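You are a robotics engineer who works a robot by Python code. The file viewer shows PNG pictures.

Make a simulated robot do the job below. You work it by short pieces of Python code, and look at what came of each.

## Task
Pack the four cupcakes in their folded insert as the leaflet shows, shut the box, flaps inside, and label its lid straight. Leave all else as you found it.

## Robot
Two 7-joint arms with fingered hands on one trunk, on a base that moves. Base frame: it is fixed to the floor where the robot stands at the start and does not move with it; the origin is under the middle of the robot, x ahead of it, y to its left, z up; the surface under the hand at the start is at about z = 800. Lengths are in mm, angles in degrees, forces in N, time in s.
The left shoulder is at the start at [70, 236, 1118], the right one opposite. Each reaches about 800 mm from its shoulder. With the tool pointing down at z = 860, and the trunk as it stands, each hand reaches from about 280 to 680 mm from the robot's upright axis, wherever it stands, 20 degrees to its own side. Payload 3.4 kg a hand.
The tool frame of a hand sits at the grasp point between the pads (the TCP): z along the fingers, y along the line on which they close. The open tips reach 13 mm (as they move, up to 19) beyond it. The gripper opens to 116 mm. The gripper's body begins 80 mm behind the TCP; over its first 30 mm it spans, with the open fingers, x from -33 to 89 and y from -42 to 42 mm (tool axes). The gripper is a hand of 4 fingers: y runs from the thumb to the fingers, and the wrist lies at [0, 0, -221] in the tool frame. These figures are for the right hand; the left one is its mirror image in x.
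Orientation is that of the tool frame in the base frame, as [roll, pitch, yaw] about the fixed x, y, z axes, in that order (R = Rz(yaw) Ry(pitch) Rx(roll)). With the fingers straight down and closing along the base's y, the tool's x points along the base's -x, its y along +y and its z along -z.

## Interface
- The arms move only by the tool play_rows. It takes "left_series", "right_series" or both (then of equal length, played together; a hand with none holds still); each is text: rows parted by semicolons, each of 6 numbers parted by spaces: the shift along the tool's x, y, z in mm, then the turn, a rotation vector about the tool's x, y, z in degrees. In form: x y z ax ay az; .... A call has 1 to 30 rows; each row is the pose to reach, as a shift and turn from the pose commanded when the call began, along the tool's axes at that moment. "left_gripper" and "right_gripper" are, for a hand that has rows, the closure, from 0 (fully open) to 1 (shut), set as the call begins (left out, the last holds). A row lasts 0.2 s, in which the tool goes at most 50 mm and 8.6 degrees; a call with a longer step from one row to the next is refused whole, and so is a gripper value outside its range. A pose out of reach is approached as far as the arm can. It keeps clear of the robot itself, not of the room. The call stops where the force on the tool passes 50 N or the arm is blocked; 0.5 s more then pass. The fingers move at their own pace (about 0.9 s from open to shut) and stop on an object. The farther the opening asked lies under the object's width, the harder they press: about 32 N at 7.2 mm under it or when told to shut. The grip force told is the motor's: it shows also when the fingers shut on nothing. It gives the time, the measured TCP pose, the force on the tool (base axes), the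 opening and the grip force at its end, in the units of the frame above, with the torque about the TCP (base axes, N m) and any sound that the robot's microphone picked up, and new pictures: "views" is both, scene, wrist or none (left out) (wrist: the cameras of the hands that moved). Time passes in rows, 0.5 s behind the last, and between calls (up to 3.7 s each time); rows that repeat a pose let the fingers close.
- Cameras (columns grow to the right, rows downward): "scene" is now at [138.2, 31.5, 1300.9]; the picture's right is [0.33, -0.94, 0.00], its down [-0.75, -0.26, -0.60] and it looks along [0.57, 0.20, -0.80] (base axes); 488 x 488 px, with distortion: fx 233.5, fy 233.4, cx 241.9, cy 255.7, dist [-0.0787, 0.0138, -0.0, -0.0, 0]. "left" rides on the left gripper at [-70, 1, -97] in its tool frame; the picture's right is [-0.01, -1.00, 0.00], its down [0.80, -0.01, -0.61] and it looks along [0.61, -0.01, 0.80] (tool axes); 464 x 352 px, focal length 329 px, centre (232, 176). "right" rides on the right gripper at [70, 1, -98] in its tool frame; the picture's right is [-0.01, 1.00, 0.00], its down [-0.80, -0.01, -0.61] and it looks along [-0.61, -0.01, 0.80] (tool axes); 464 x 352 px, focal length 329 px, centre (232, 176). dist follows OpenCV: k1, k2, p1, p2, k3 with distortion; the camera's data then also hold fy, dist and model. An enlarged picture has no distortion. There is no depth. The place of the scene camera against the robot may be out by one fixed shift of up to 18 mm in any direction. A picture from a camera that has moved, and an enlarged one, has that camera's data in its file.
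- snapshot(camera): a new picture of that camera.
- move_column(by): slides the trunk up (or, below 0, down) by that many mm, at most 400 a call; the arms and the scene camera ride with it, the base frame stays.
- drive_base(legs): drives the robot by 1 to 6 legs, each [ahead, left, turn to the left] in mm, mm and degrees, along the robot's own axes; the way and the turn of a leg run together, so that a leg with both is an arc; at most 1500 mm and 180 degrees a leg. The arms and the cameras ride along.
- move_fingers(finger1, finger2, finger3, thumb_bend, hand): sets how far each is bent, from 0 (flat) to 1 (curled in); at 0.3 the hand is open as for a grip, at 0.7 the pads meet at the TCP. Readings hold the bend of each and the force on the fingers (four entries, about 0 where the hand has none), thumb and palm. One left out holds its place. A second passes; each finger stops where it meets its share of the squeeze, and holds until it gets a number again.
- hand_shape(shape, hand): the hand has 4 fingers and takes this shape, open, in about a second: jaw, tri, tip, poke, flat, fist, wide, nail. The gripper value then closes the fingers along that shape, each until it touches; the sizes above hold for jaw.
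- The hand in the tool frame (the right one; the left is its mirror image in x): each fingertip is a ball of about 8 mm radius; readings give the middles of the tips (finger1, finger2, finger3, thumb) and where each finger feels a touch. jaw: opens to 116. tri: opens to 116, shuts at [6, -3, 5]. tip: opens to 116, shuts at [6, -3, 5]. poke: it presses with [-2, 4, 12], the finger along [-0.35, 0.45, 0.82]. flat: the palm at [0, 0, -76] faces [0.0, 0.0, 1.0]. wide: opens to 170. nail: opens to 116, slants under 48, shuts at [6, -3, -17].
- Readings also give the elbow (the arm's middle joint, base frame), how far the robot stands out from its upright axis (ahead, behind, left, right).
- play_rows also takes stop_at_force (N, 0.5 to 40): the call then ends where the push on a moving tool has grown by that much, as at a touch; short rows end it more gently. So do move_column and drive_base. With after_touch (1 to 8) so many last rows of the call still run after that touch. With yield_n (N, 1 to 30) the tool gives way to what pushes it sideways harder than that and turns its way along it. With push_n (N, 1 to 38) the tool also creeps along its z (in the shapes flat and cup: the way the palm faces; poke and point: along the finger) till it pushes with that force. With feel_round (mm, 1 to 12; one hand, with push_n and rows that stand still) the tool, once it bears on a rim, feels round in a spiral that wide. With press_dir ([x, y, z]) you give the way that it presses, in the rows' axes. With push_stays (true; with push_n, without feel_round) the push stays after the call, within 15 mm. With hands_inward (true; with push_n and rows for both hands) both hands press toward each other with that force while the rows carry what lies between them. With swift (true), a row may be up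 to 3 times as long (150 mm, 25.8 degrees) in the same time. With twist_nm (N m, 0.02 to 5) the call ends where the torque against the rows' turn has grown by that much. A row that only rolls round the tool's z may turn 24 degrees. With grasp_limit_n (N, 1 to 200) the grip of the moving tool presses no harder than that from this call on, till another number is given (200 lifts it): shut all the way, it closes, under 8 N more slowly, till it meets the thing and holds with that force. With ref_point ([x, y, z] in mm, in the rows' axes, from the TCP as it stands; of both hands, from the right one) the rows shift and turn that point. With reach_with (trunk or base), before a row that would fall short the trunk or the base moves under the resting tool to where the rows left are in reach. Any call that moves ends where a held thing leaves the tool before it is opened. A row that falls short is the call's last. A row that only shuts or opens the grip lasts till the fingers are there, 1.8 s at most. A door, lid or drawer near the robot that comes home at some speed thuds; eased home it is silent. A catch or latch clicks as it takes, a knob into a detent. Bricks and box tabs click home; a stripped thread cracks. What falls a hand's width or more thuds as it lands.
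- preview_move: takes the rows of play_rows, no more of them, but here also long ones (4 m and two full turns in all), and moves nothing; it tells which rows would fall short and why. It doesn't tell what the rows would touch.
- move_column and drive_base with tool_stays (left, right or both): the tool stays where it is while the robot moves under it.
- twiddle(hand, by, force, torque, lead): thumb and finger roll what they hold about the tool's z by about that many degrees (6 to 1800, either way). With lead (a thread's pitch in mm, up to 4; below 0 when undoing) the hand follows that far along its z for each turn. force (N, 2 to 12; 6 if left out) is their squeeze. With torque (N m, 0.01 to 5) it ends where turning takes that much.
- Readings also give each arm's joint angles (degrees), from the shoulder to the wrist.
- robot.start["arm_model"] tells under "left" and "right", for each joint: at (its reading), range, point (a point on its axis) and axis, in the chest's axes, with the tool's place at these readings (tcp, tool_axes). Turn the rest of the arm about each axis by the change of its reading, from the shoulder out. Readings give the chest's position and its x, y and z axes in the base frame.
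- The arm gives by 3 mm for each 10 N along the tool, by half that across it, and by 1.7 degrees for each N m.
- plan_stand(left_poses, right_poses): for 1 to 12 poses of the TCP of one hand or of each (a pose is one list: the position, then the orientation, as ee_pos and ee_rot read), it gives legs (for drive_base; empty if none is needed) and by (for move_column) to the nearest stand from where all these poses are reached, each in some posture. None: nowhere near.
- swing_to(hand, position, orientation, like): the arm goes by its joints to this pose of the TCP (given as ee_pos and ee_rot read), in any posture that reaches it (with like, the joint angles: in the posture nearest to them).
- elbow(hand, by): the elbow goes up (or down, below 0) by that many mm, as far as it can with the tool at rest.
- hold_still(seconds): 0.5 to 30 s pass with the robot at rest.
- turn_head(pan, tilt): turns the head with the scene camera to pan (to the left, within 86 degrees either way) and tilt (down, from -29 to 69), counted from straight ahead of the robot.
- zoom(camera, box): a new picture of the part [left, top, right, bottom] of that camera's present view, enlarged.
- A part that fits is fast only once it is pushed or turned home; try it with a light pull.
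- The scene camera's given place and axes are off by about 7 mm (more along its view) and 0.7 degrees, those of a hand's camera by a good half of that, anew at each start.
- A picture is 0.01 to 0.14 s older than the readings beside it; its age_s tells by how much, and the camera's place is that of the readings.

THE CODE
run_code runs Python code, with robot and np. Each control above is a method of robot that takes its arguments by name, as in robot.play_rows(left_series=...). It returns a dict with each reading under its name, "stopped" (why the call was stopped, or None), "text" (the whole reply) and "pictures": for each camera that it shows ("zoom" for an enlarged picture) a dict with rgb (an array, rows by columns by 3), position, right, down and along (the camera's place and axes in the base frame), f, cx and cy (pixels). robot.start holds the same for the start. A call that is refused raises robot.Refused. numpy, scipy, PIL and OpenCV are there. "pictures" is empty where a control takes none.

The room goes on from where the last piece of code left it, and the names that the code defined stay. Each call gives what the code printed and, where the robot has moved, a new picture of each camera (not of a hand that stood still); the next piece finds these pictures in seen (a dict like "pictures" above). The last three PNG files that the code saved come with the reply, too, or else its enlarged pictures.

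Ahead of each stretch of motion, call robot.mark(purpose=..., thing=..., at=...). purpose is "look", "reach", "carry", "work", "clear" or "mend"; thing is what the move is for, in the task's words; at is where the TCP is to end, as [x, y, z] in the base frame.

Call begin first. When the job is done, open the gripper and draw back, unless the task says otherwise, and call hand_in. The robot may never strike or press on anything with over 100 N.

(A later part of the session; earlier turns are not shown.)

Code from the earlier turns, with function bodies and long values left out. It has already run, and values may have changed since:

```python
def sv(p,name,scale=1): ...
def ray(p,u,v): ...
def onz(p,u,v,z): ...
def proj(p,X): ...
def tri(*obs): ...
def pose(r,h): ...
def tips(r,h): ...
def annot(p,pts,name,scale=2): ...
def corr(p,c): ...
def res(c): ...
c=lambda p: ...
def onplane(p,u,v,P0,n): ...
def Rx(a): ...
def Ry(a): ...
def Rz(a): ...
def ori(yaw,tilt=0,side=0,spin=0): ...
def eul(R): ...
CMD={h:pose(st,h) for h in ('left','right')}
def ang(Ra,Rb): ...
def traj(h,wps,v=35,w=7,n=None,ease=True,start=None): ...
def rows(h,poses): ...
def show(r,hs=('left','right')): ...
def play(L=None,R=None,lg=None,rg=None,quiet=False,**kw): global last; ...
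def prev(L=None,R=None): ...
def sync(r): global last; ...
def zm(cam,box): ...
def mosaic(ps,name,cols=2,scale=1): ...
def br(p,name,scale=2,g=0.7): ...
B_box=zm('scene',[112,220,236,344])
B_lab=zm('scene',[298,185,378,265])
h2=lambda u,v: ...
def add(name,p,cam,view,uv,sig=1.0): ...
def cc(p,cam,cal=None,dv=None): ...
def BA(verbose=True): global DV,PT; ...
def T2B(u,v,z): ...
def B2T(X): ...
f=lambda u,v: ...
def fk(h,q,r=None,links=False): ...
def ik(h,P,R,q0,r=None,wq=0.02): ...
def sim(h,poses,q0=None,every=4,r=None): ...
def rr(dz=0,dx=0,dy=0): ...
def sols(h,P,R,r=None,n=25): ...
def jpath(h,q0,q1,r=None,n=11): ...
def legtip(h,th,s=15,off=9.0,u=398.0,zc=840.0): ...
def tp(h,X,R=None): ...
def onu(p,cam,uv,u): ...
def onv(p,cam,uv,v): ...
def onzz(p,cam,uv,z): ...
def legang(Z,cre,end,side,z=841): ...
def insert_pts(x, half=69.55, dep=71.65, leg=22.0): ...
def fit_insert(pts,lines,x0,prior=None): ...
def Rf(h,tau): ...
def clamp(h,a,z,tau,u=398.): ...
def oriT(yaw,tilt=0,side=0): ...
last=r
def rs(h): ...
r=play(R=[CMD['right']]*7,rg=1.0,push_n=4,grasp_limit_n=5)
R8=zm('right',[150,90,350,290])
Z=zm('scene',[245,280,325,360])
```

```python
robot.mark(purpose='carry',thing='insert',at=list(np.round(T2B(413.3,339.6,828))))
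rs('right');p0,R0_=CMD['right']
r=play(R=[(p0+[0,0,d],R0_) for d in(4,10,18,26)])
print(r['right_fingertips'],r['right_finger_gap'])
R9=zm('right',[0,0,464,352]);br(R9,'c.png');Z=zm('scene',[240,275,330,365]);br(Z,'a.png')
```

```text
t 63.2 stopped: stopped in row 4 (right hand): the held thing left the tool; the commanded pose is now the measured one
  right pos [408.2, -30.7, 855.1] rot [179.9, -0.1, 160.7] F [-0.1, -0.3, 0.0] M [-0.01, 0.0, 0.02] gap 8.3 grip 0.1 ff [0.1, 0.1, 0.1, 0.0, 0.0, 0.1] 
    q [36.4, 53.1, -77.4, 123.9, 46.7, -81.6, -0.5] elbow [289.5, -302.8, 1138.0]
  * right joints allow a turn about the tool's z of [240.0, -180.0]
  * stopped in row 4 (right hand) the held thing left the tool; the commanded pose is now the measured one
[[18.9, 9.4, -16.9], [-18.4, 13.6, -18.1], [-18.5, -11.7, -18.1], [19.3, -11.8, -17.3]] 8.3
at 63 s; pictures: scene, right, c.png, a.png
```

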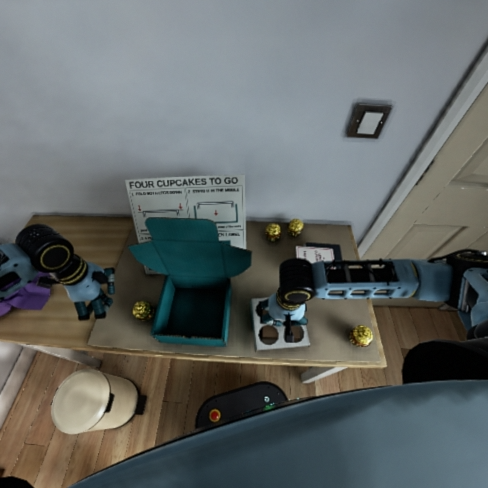

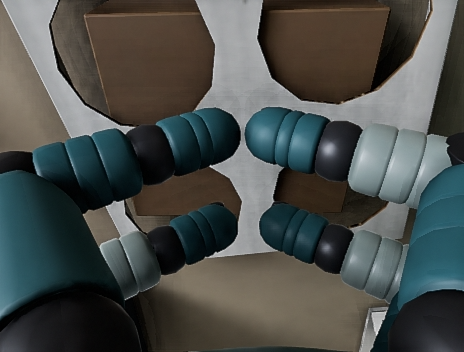

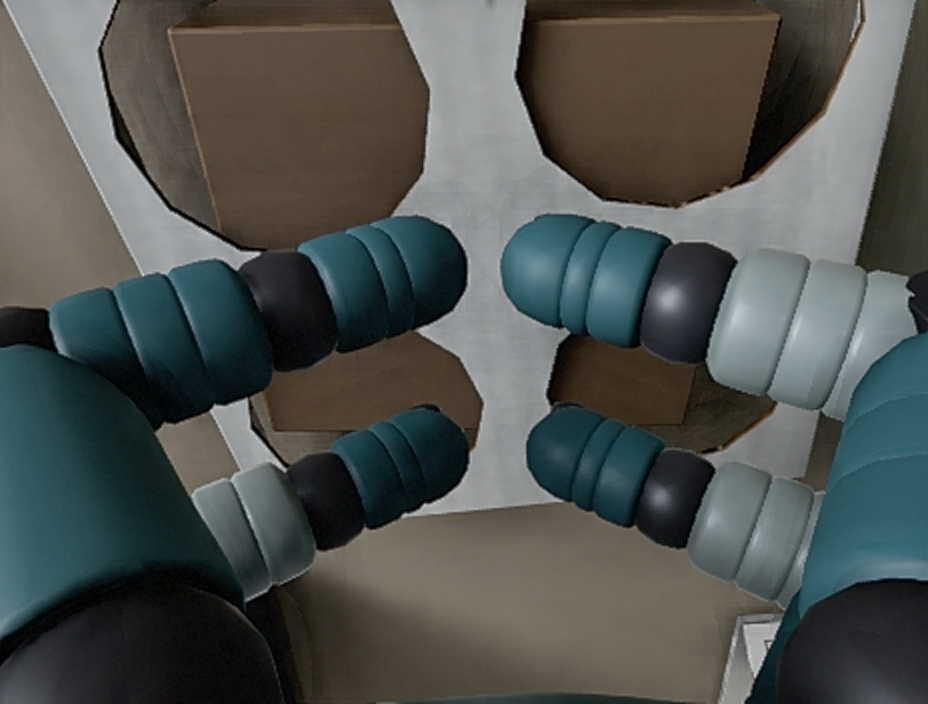

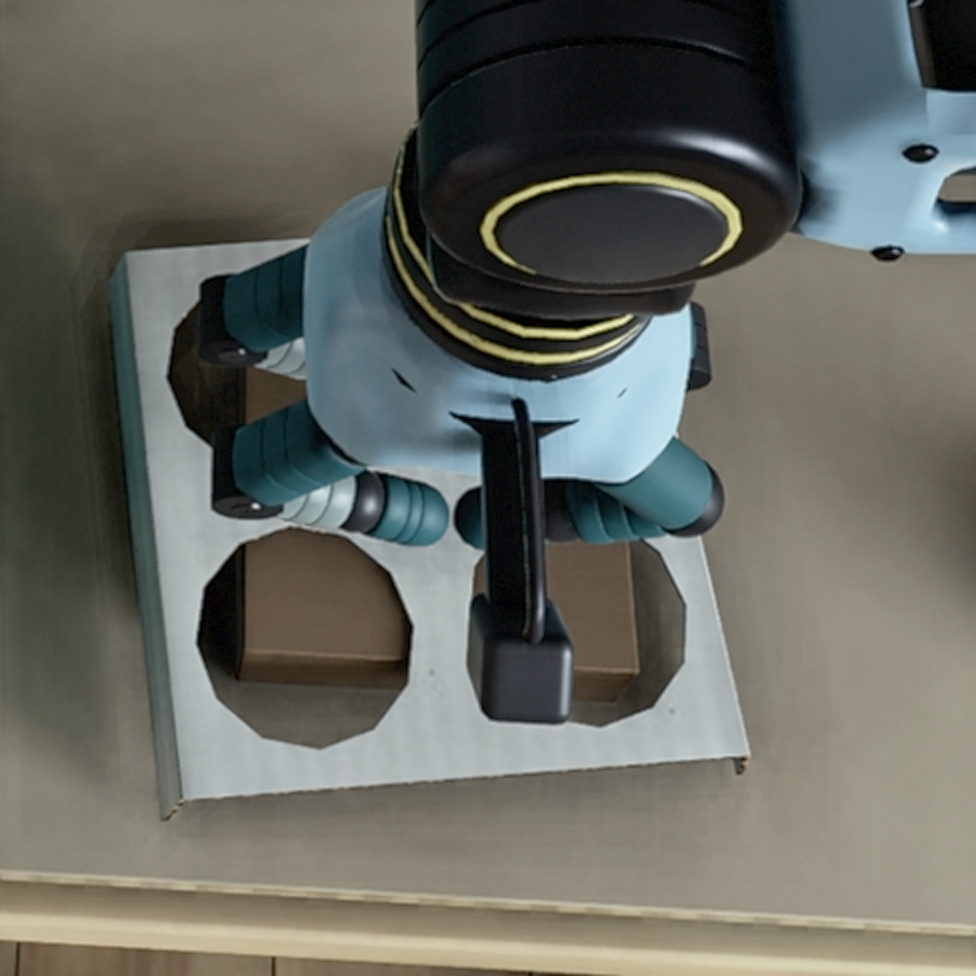

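```python
qS,qR=cc(Z,'S'),cc(R9,'R')
xI=fit_insert([(qS,'cNL',(184,798)),(qS,'eNL',(165,820)),(qS,'cNR',(750,755)),(qS,'eNR',(744,773)),(qS,'cFL',(127,251)),(qS,'hNL180',(320,749)),(qS,'hNL90',(197,641)),(qS,'hNL270',(413,630)),(qR,'hNR90',(430,92)),(qR,'hNR60',(423,176)),(qR,'hNR270',(98,52)),(qR,'hNL270',(515,75)),(qR,'hNL300',(543,155)),(qR,'hNL330',(603,200)),(qR,'hNL0',(680,207)),(qR,'hFR90',(483,403))],[],np.array([396,101,840.5,0,0,7,80,80.]),prior=np.array([.005,.005,1,1,1,.005,.005,.005]))
print('block',[onzz(R9,'R',uv,838.4) for uv in[(171,31),(780,15),(274,430),(686,422)]])
Bl=cc(B_lab,'S',dv=DV['S2'])
print('disp bottom',[B2T(onz(Bl,u-488,v-488,811.4)) for u,v in[(605,908),(853,929)]],'top',[B2T(onz(Bl,u-488,v-488,884)) for u,v in[(655,812),(931,826),(875,616),(622,603),(627,790),(647,790),(605,613)]])
```

```text
fit [396.5 104.3 842.5  -0.9   0.4   7.1  79.8  80.6] res [-0.3 -0.2 -0.  -0.8 -0.4 -0.5  0.   0.4  0.9  0.6  0.1 -0.7 -0.6  0.3  0.6 -2.5 -1.3 -2.1 -1.1 -1.9  3.1 43.4 -0.3 -0.5  0.4 -0.6  0.4 -0.1  0.2
  0.3 -0.1  0.5]
block [array([354.4,  51.9, 838.4]), array([354.2, 149.3, 838.4]), array([442.7,  51.1, 838.4]), array([442.2, 150.2, 838.4])]
disp bottom [array([526.8,  19.4, 811.4]), array([521.2, -86.3, 811.4])] top [array([522.7,  19.6, 884. ]), array([521.2, -86.2, 884. ]), array([637.5, -92.2, 884. ]), array([640.2,  16.7, 884. ]), array([533.3,  29.1, 884. ]), array([533.7,  21.2, 884. ]), array([633.5,  25. , 884. ])]
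at 63 s; pictures: none, as the robot has not moved
```

```python
xI=fit_insert([(qS,'cNL',(184,798)),(qS,'eNL',(165,820)),(qS,'cNR',(750,755)),(qS,'eNR',(744,773)),(qS,'cFL',(127,251)),(qS,'hNL180',(320,749)),(qS,'hNL90',(197,641)),(qS,'hNL270',(413,630)),(qR,'hNR90',(430,92)),(qR,'hNR60',(423,176)),(qR,'hNL270',(515,75)),(qR,'hNL300',(543,155)),(qR,'hNL330',(603,200)),(qR,'hNL0',(680,207)),(qR,'hFR90',(483,403))],[],np.array([396,101,840.5,0,0,7,80,80.]),prior=np.array([.005,.005,10,10,10,.005,.005,.005]))
u0,v0,y0=xI[0],xI[1],xI[5]
robot.mark(purpose='mend',thing='grip on the insert',at=list(np.round(T2B(u0,v0,832))))
rs('right')
r=play(R=[(T2B(u0,v0,z),oriT(y0*k)) for z,k in((852,.4),(846,.8),(840,1),(836,1))],rg=0.68)
print(r['right_fingertips'],r['right_finger_gap'],[B2T(t) for t in tips(r,'right')])
R8=zm('right',[130,70,370,300]);br(R8,'c.png',g=.6)
```

```text
fit [397.2 104.5 840.5  -0.    0.    7.4  80.3  77.5] res [-0.1 -0.4 -0.  -1.3 -2.2 -1.2 -0.1 -1.  -0.1  0.2 -0.1 -1.  -0.8  0.1 -0.1 -2.8 -0.7 -1.6 -0.3 -2.3 -0.6  0.1  0.1 -0.7 -0.2 -0.5 -0.8 -0.   0.7
 -0.9]
t 64.6 stopped: None
  right pos [408.8, -28.0, 836.6] rot [-179.9, -0.1, 168.6] F [-0.5, 0.0, -0.1] M [-0.04, 0.02, 0.03] gap 35.8 grip 0.1 ff [0.1, 0.0, 0.1, 0.0, 0.0, 0.0] 
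    q [36.3, 51.3, -79.8, 120.4, 45.0, -79.2, -8.3] elbow [292.5, -300.9, 1132.6]
  * right joints allow a turn about the tool's z of [240.0, -190.0]
[[19.0, 24.3, -16.0], [-19.2, 25.5, -17.1], [-19.5, -25.3, -16.6], [19.0, -25.1, -17.3]] 35.8 [array([374.3, 126.3, 852.6]), array([412. , 132.3, 853.6]), array([418.8,  82. , 853.2]), array([380.6,  77.3, 854. ])]
at 65 s; pictures: scene, right, c.png
```

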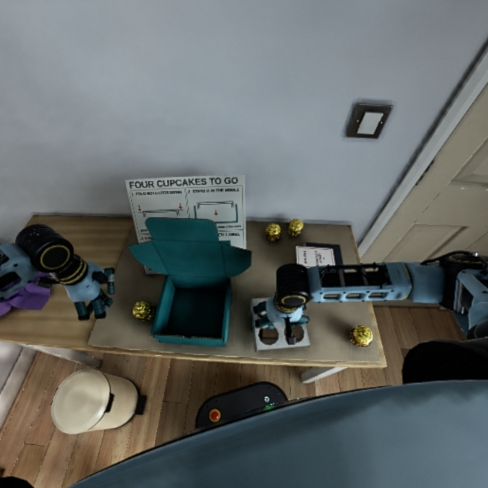

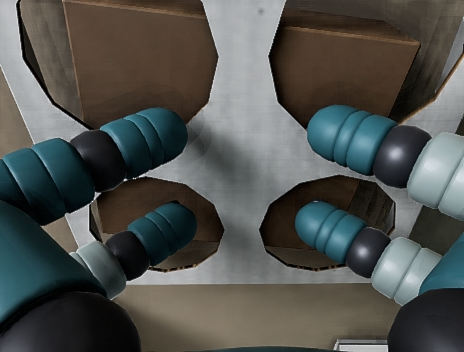

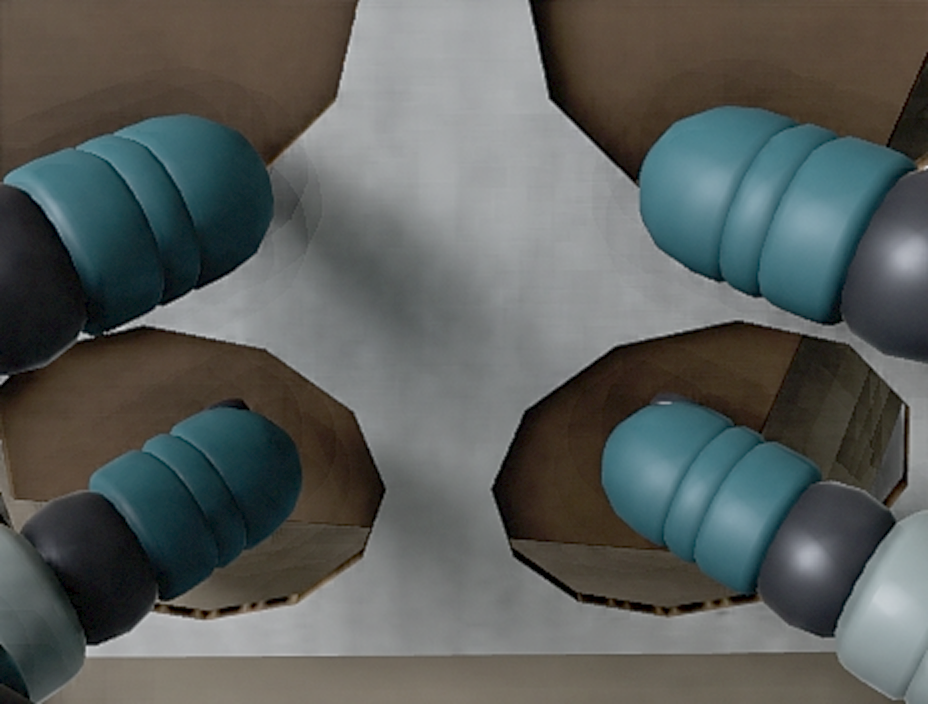

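```python
rs('right')
r=play(R=[(T2B(u0,v0,z),oriT(y0)) for z in(834,833,832.2,831.6,831,830.4,829.8,829.2)],stop_at_force=1.5)
zc=last['right_ee_pos'][2];print(zc,r['right_fingertips'])
```

```text
t 66.3 stopped: stopped in row 6 (right hand): the force on the tool changed by as much as was asked; the commanded pose now lies on the row's line, as far along as the tool got
  right pos [411.0, -27.7, 832.1] rot [-180.0, -0.1, 168.5] F [1.3, 0.6, 1.5] M [0.0, 0.01, 0.0] gap 35.7 grip 0.1 ff [0.7, 0.9, 0.1, 0.1, 0.0, 0.0] 
    q [36.1, 51.1, -79.9, 119.6, 44.7, -78.5, -8.6] elbow [289.4, -298.1, 1134.7]
  * right_touch [[17.8, 23.8, -7.5], [-19.0, 23.9, -6.9], None, None]
  * right joints allow a turn about the tool's z of [240.0, -190.0]
  * stopped in row 6 (right hand) the force on the tool changed by as much as was asked; the commanded pose now lies on the row's line, as far along as the tool got
832.1 [[19.0, 24.3, -16.0], [-19.2, 25.5, -17.1], [-18.0, -24.5, -16.1], [19.0, -25.1, -17.3]]
at 66 s; pictures: scene, right
```

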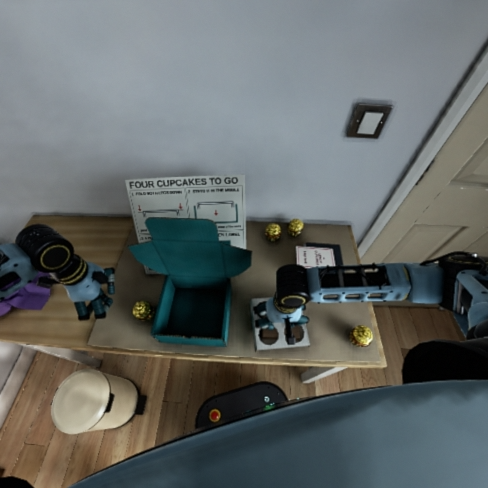

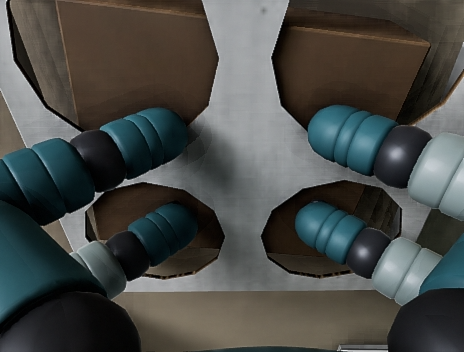

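```python
robot.mark(purpose='carry',thing='insert off its block',at=list(np.round(T2B(480,108,829))))
z0=CMD['right'][0][2]
r=play(R=[(T2B(398+(456-398)*s,104.8+2.2*s,z0),oriT(7.3*(1-s))) for s in (.04,.11,.2,.3,.4,.5,.6,.7,.8,.9,1)],push_n=1.5)
print([B2T(t) for t in tips(r,'right')])
R8=zm('right',[0,0,464,352]);br(R8,'c.png',g=.6);Z=zm('scene',[240,265,330,355]);br(Z,'a.png')
```

```text
t 69.0 stopped: None
  right pos [466.1, -44.9, 831.7] rot [-179.9, 0.1, 161.9] F [-0.5, 0.3, 1.4] M [-0.02, 0.04, -0.01] gap 37.0 grip 0.0 ff [0.7, 0.0, 0.1, 0.0, 1.6, 0.1] 
    q [38.9, 48.9, -75.6, 110.1, 50.3, -77.8, -10.7] elbow [304.9, -291.4, 1132.9]
  * right_touch [[19.1, 23.8, -6.5], None, None, [22.5, -25.0, -7.1]]
  * right joints allow a turn about the tool's z of [240.0, -170.0]
[array([436.6, 131. , 847.6]), array([475.1, 133.8, 847.4]), array([474.1,  82.6, 847.9]), array([437.2,  80. , 848.8])]
at 69 s; pictures: scene, right, c.png, a.png
```

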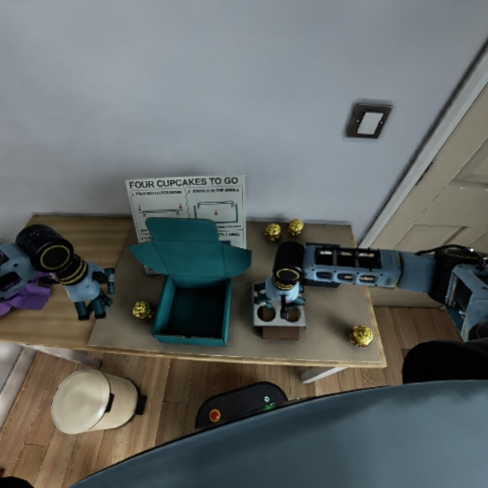

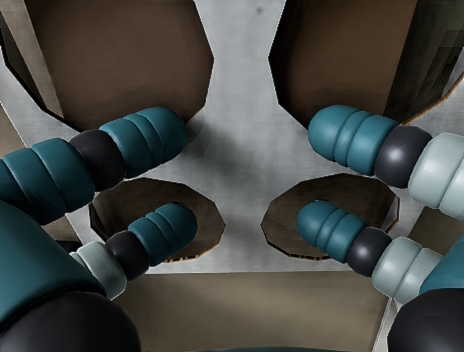

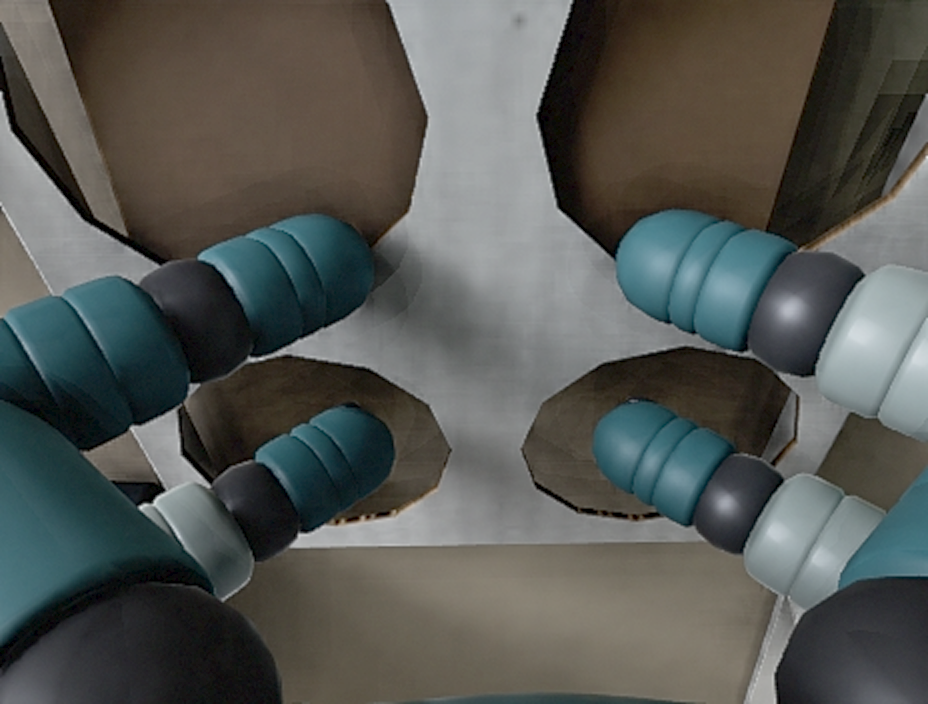

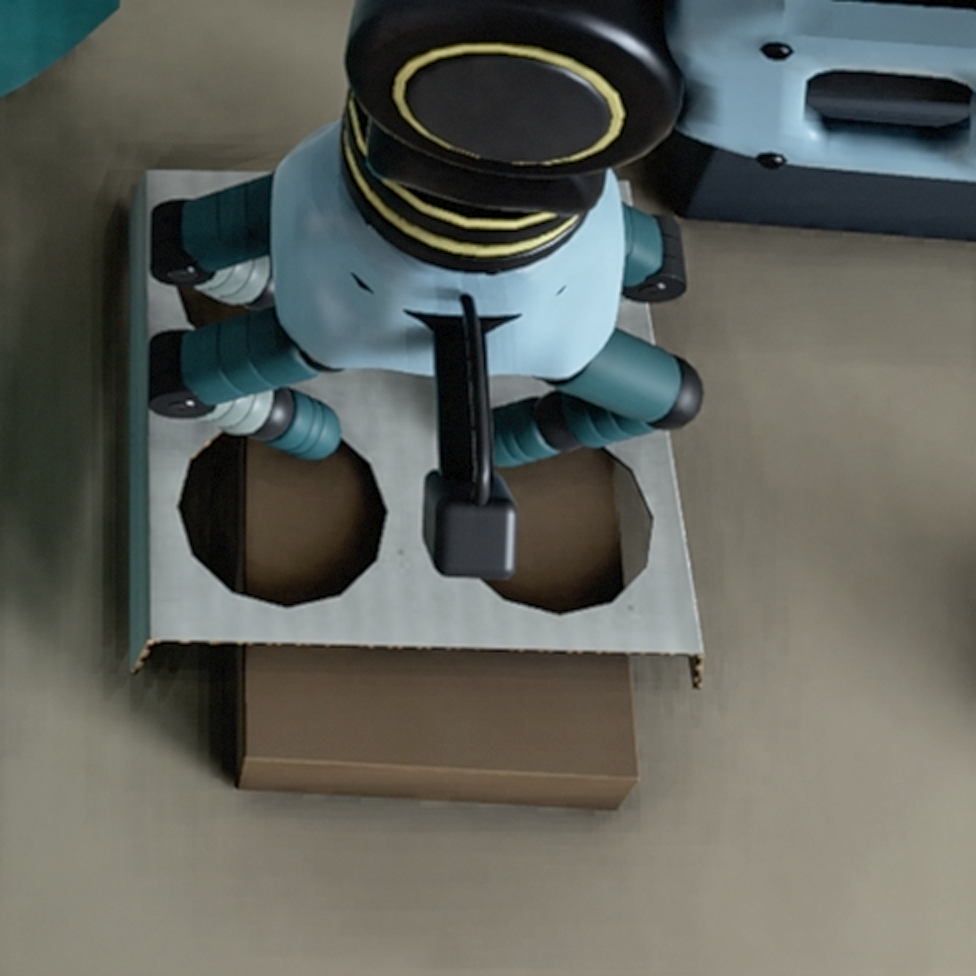

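```python
z0=CMD['right'][0][2]
r=play(R=[(T2B(u,107.5,z0+dz),oriT(0,t)) for u,dz,t in((460,0,0),(466,-0.2,-1),(472,-1.5,-2),(477,-2.8,-3.2),(480,-3.3,-3.8))],stop_at_force=4)
print([B2T(t) for t in tips(r,'right')])
R8=zm('right',[0,0,464,352]);br(R8,'c.png',g=.6);Z=zm('scene',[240,260,330,350]);br(Z,'a.png')
```

```text
t 70.6 stopped: None
  right pos [489.6, -53.2, 827.3] rot [179.8, -3.6, 161.3] F [-0.2, -0.7, 0.9] M [-0.03, 0.02, -0.03] gap 37.8 grip 0.1 ff [0.0, 0.0, 0.0, 0.1, 0.7, 0.0] 
    q [40.7, 46.7, -73.7, 102.2, 56.9, -77.6, -17.2] elbow [311.8, -283.0, 1139.9]
  * right_touch [None, None, None, [13.1, -25.0, -10.5]]
  * right joints allow a turn about the tool's z of [240.0, -160.0]
[array([462.6, 132.6, 845.5]), array([501.3, 133.2, 841.8]), array([499.8,  82. , 842.2]), array([463.1,  81.1, 844.6])]
at 71 s; pictures: scene, right, c.png, a.png
```

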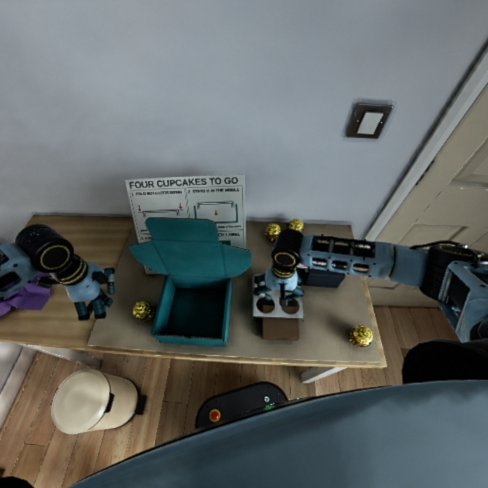

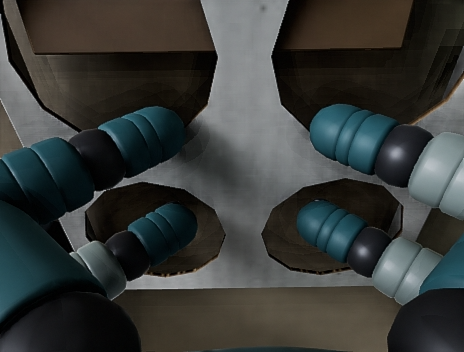

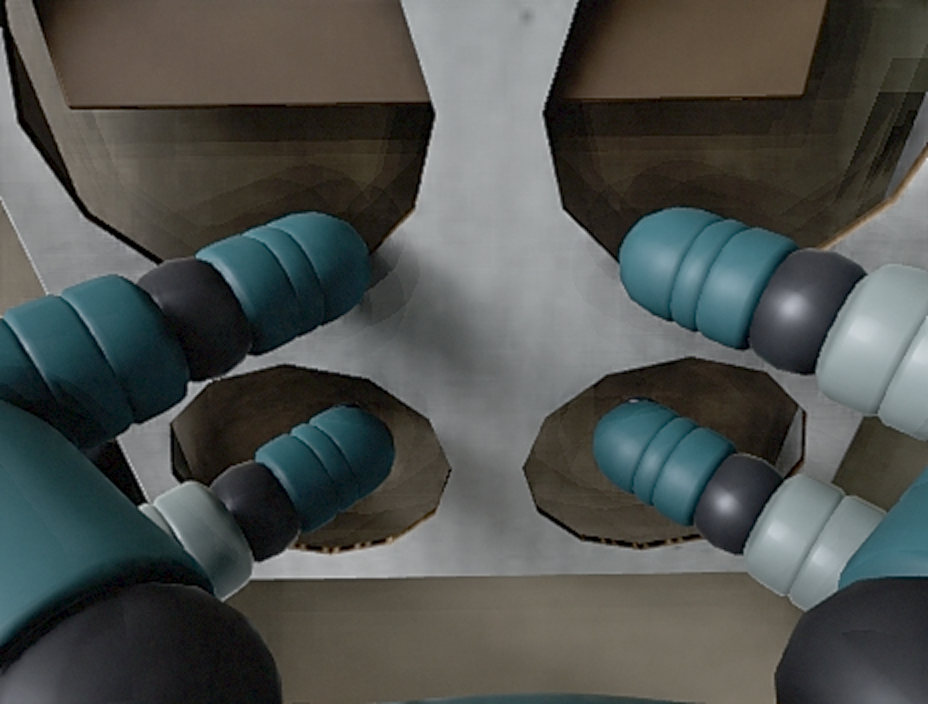

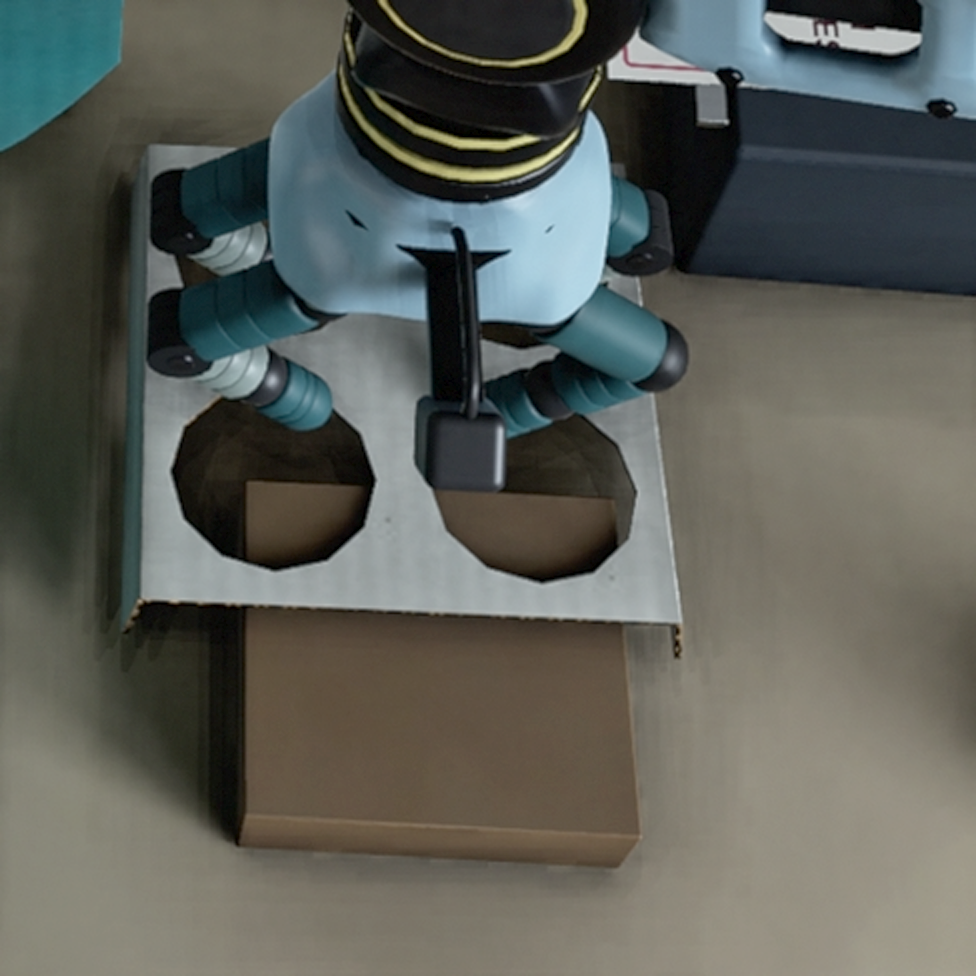

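```python
qS,qR=cc(Z,'S'),cc(R8,'R')
xI=fit_insert([(qS,'cNL',(139,599)),(qS,'eNL',(123,633)),(qS,'cNR',(682,623)),(qS,'eNR',(679,657)),(qS,'cFL',(148,144)),(qS,'hNL180',(273,571)),(qS,'hNR180',(542,583)),(qS,'hNL90',(171,474)),(qS,'hNL270',(376,483)),(qR,'hNR90',(435,114)),(qR,'hNR60',(416,207)),(qR,'hNL270',(543,113)),(qR,'hNL300',(562,207)),(qR,'hFR90',(452,470)),(qR,'hFL270',(523,469)),(qR,'hFL180',(691,357)),(qR,'hFR180',(285,364))],[],np.array([478,107,838,0,3.8,0,80,80.]))
print(B2T(last['right_ee_pos']))
```

```text
fit [478.1 108.1 836.8  -0.1   4.9   0.4  79.1  77.3] res [ 1.2  0.4 -0.   0.2 -2.4  0.4  0.   0.6  1.   1.6  0.5  1.  -1.2  0.9 -0.6 -0.5 -0.4 -0.6 -0.3  0.4 -1.3  2.5 -0.2 -0.3  0.6  0.9 -0.1 -0.1  0.4
 -0.2  0.5 -0.2 -0.   0.2]
[480.8 106.6 827.3]
at 71 s; pictures: none, as the robot has not moved
```

```python
robot.mark(purpose='reach',thing='insert',at=list(np.round(T2B(476.8,108.1,817.5))))
rs('right')
r=play(R=[(T2B(u,108.1,z),oriT(0.3,-4.4)) for u,z in((478.5,827.5),(477,826),(476.8,823),(476.8,820),(476.8,817.5))],rg=0.625,stop_at_force=3)
print(r['right_fingertips'],[B2T(t) for t in tips(r,'right')])
if not r['stopped']:
    r=play(R=[CMD['right']]*5,rg=1.0,grasp_limit_n=5)
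    print(r['right_fingertips'],[B2T(t) for t in tips(r,'right')])
R8=zm('right',[0,0,464,352]);br(R8,'c.png',g=.6);Z=zm('scene',[240,260,330,350]);br(Z,'a.png')
```

```text
t 72.1 stopped: None
  right pos [486.2, -50.8, 818.6] rot [179.8, -4.6, 161.4] F [0.5, -0.4, -1.0] M [0.01, 0.01, -0.02] gap 42.9 grip 0.1 ff [0.1, 0.0, 0.1, 0.1, 0.2, 0.0] 
    q [40.1, 45.7, -74.0, 100.3, 57.1, -76.8, -17.9] elbow [313.2, -277.1, 1130.7]
  * right joints allow a turn about the tool's z of [240.0, -160.0]
[[19.2, 26.8, -15.2], [-18.8, 26.9, -14.8], [-19.4, -27.0, -14.4], [18.8, -26.6, -15.6]] [array([458.9, 134.5, 835.4]), array([496.7, 134.6, 831.9]), array([497.4,  80.7, 831.3]), array([459.4,  81.1, 835.6])]
t 74.2 stopped: None
  right pos [486.1, -50.9, 818.3] rot [179.9, -4.6, 161.4] F [-0.8, 0.0, -0.2] M [-0.04, -0.02, 0.02] gap 4.6 grip 0.1 ff [0.1, 0.0, 0.1, 0.1, 0.0, 0.0] 
    q [40.1, 45.7, -74.0, 100.3, 57.1, -76.8, -17.9] elbow [313.2, -277.1, 1130.7]
  * left_mean force [0.1, 0.08, 0.0]
  * right_mean force [0.08, 0.05, 0.3]
  * right joints allow a turn about the tool's z of [240.0, -160.0]
[[18.8, 10.9, -17.0], [-19.6, 10.1, -17.5], [-18.4, -10.7, -17.5], [19.2, -9.5, -17.4]] [array([459.4, 118.5, 836.8]), array([497.7, 117.7, 834.2]), array([496.5,  96.9, 834.2]), array([459. ,  98.1, 837.2])]
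at 74 s; pictures: scene, right, c.png, a.png
```

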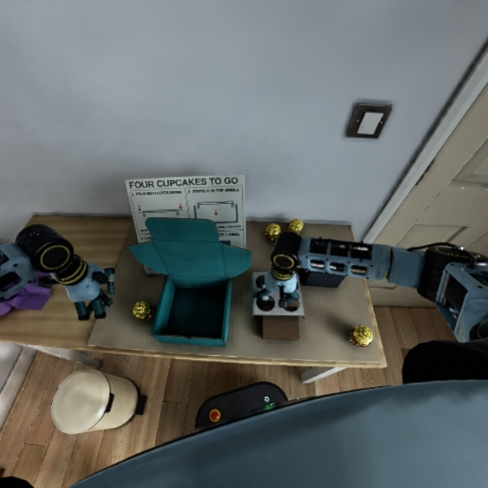

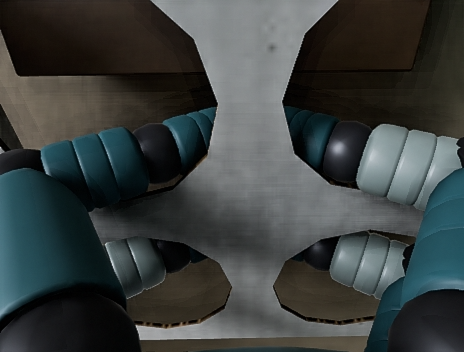

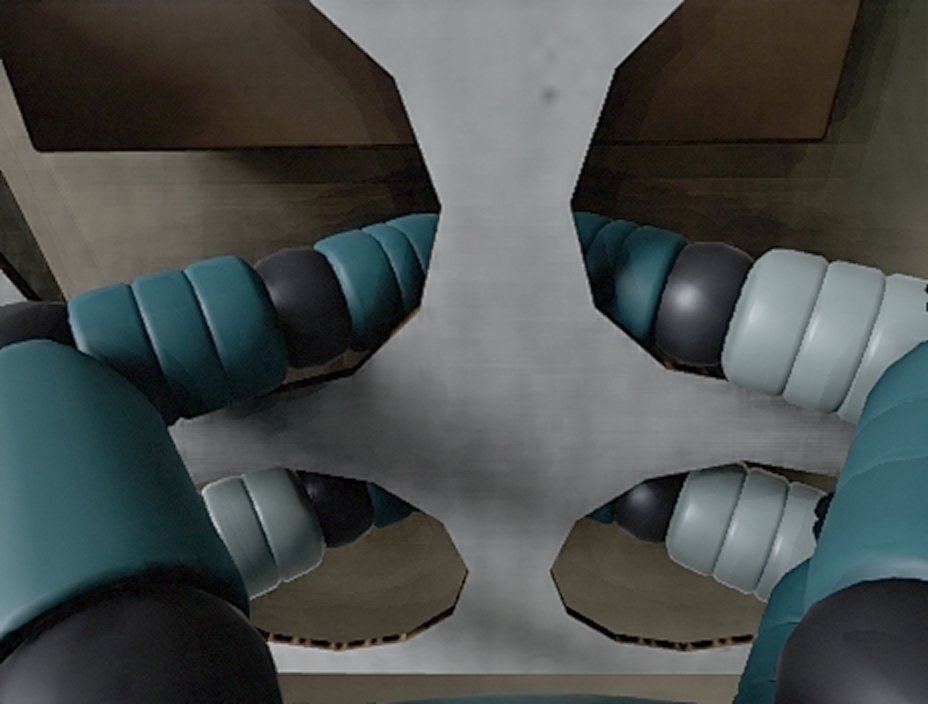

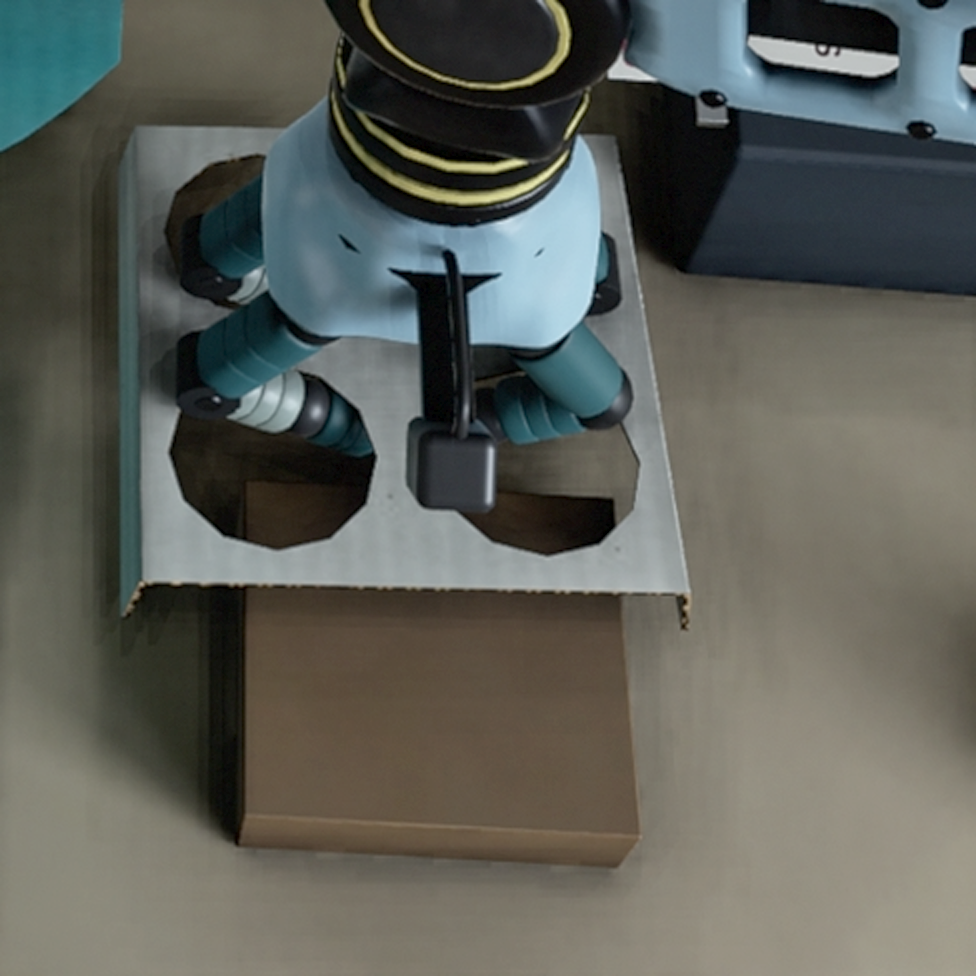

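```python
robot.mark(purpose='carry',thing='insert',at=list(np.round(T2B(413,339.6,812))))
rs('right')
T=traj('right',[(T2B(468,108,845),oriT(0,-3)),(T2B(425,112,888),oriT(0,0)),(T2B(408,170,903),oriT(0)),(T2B(408,280,903),oriT(0)),(T2B(411,339.6,897),oriT(0))],v=26)
print(len(T));prev(R=T)
r=play(R=T)
print(r['right_fingertips'],B2T(r['right_ee_pos']))
R8=zm('right',[0,0,464,352]);br(R8,'c.png',g=.6);Z=zm('scene',[135,245,245,355]);br(Z,'a.png',g=.6)
```

```text
15
every row is in reach
right fingertips at the last pose, as now bent (base frame): [[482.0, 205.0, 913.0], [518.0, 192.0, 914.0], [512.0, 176.0, 914.0], [476.0, 189.0, 913.0]]
t 78.4 stopped: None
  right pos [499.7, 192.9, 897.2] rot [-180.0, 0.0, 161.3] F [-0.2, -0.2, -0.4] M [0.01, 0.01, -0.01] gap 0.1 grip 4.5 ff [0.6, 0.7, 0.7, 0.1, 0.6, 0.1] 
    q [50.9, 4.0, -76.9, 83.6, 50.0, -93.4, 2.2] elbow [385.8, -91.3, 1116.8]
  * right_touch [[14.2, 31.0, -32.4], [-14.7, 17.6, -30.7], [-15.6, -53.6, -33.6], [15.0, -17.7, -31.5]]
  * right joints allow a turn about the tool's z of [170.0, -180.0]
[[19.4, 7.5, -17.9], [-19.2, 5.4, -18.3], [-19.2, -7.2, -17.8], [18.8, -5.8, -18.0]] [411.5 342.9 897.2]
at 78 s; pictures: scene, right, c.png, a.png
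```

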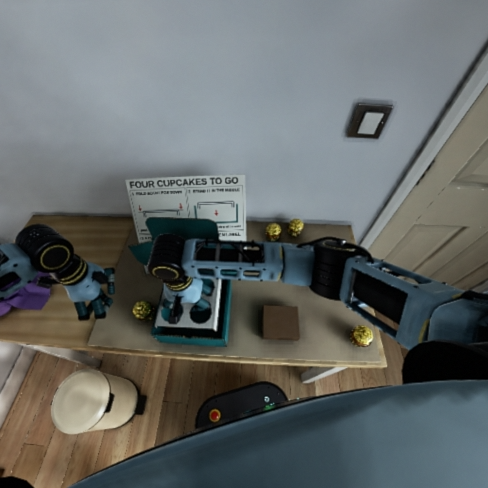

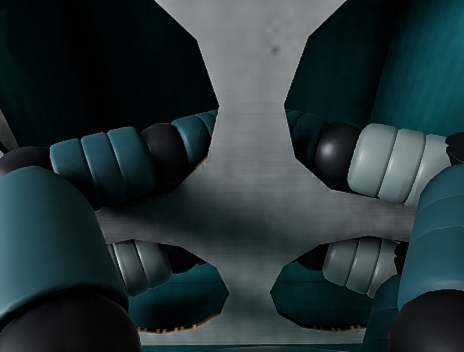

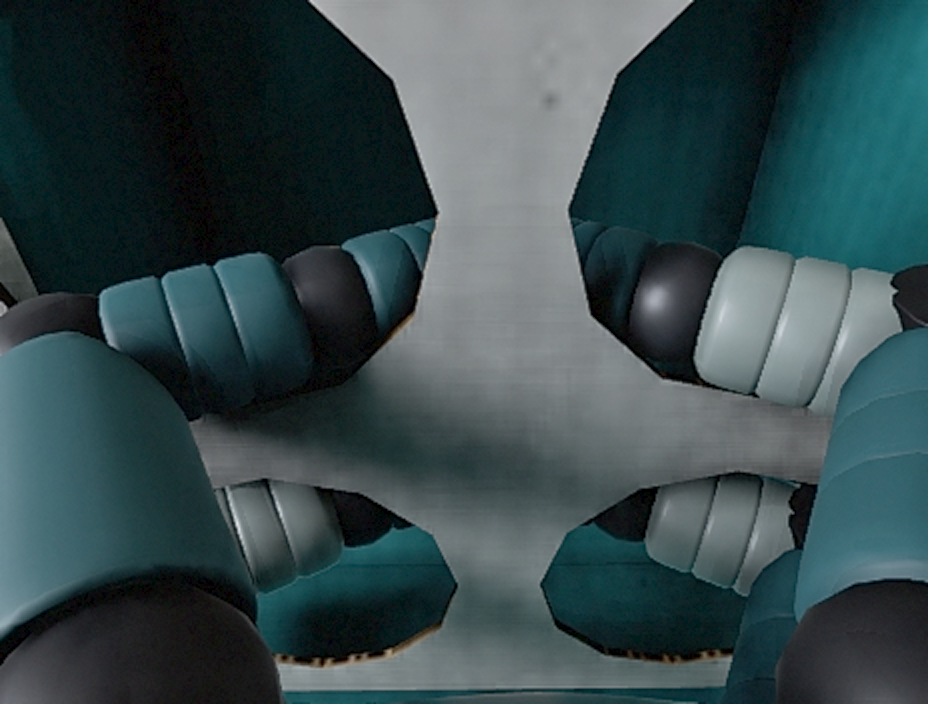

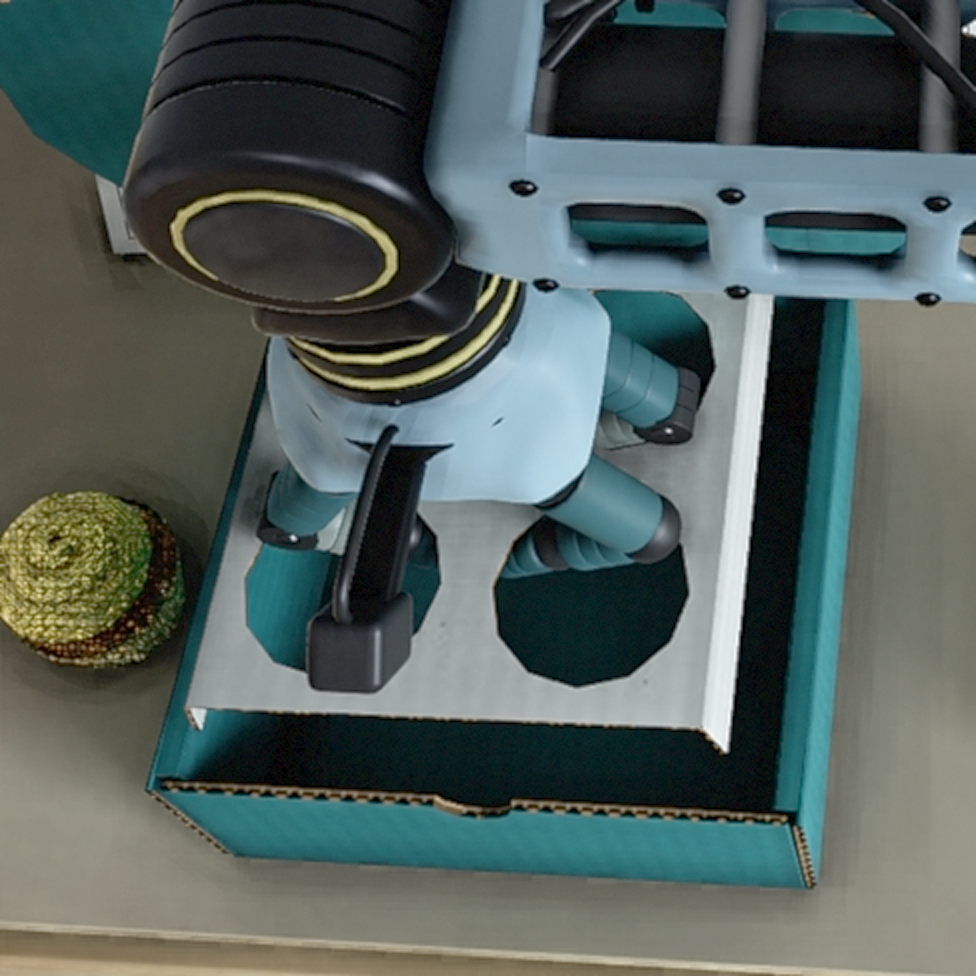

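```python
qS,qR=cc(Z,'S'),cc(R8,'R')
xI=fit_insert([(qS,'cNL',(186,708)),(qS,'eNL',(203,730)),(qS,'cNR',(702,728)),(qS,'eNR',(727,753)),(qS,'hNR180',(577,688)),(qS,'hNR90',(495,596)),(qS,'hNR270',(690,592)),(qS,'hNL90',(244,589)),(qR,'hNR90',(438,214)),(qR,'hNR60',(417,316)),(qR,'hNR120',(393,80)),(qR,'hNL270',(569,210)),(qR,'hNL300',(591,314)),(qR,'hNL240',(616,77)),(qR,'hFR90',(458,587)),(qR,'hFL270',(540,585))],[],np.array([411,343,931,0,0,0,80,80.]))
print('tcp',B2T(last['right_ee_pos']))
print('box',[onzz(Z,'S',uv,889.8) for uv in[(147,790),(800,824),(183,778),(775,808),(823,300),(851,300),(437,797),(512,803)]],[onzz(Z,'S',uv,811.4) for uv in[(230,855),(816,888)]])
Bb=cc(B_box,'S',dv=DV['S2']);print('inner',[B2T(onz(Bb,*h2(*uv),889.8)) for uv in[(112,682),(807,718),(877,172),(303,146),(400,701),(400,709),(600,158)]])
```

```text
fit [411.7 344.1 929.5   0.3  -0.9   0.9  84.4  74. ] res [-0.1 -0.7  0.  -0.5 -2.4 -0.4 -0.  -1.8 -1.6  0.1 -2.8 -5.3 -1.8  0.6 -0.5 -6.5  0.1 -1.2 -1.5  0.6  0.   0.6 -1.  -0.7 -0.4 -0.2 -0.9 -1.1  0.6
 -0.4  0.7  0.2]
tcp [411.5 342.9 897.2]
box [array([326. , 432.7, 889.8]), array([326.8, 246.7, 889.8]), array([329.9, 423.4, 889.8]), array([330.8, 254.2, 889.8]), array([492.6, 255.3, 889.8]), array([493.1, 246.2, 889.8]), array([328.6, 350.1, 889.8]), array([328.1, 328.6, 889.8])] [array([326.7, 432.9, 811.4]), array([327. , 246.9, 811.4])]
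inner [array([330.4, 424.1, 889.8]), array([330.4, 253.9, 889.8]), array([495.6, 253.7, 889.8]), array([496.6, 424.4, 889.8]), array([329.4, 352.8, 889.8]), array([327.4, 352.2, 889.8]), array([496.6, 335.7, 889.8])]
at 78 s; pictures: none, as the robot has not moved
```

```python
rs('right')
T=traj('right',[(T2B(413,338.2,880),oriT(-0.4)),(T2B(413,338.1,822),oriT(-0.5))],v=16)
r=play(R=T,stop_at_force=3)
print(B2T(r['right_ee_pos']))
if not r['stopped']:
    rs('right')
    r=play(R=[(T2B(413,338.1,z),oriT(-0.5)) for z in(817,813.5,811.5)],stop_at_force=2)
    print(B2T(r['right_ee_pos']))
R8=zm('right',[0,0,464,352]);br(R8,'c.png',g=.6);Z=zm('scene',[135,245,245,355]);br(Z,'a.png',g=.6)
```

```text
t 81.9 stopped: None
  right pos [498.4, 187.0, 820.7] rot [-179.8, 0.0, 160.8] F [0.6, -0.5, -1.0] M [-0.02, 0.02, 0.0] gap 0.1 grip 5.7 ff [0.7, 0.7, 0.7, 0.0, 0.6, 0.0] 
    q [45.6, 2.8, -80.5, 73.5, 45.6, -83.3, -1.3] elbow [372.5, -84.7, 1096.8]
  * right_touch [[13.6, 30.1, -31.5], [-14.6, 17.5, -30.9], [-13.2, -17.9, -30.6], [13.2, -17.9, -31.9]]
  * right joints allow a turn about the tool's z of [170.0, -180.0]
[412.1 336.9 820.7]
t 83.0 stopped: None
  right pos [498.7, 186.6, 812.7] rot [-179.8, 0.0, 160.8] F [-1.3, 0.3, 0.1] M [0.02, 0.03, -0.03] gap 0.1 grip 4.9 ff [0.8, 0.6, 0.6, 0.0, 0.6, 0.0] 
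    q [45.1, 2.1, -80.8, 71.4, 45.2, -81.9, -2.0] elbow [369.2, -85.5, 1098.0]
  * right_touch [[14.0, 30.5, -31.9], [-14.5, 17.4, -32.0], [-12.6, -18.5, -30.3], [14.1, -18.0, -31.8]]
  * right joints allow a turn about the tool's z of [160.0, -180.0]
[412.5 336.6 812.7]
at 83 s; pictures: scene, right, c.png, a.png
```

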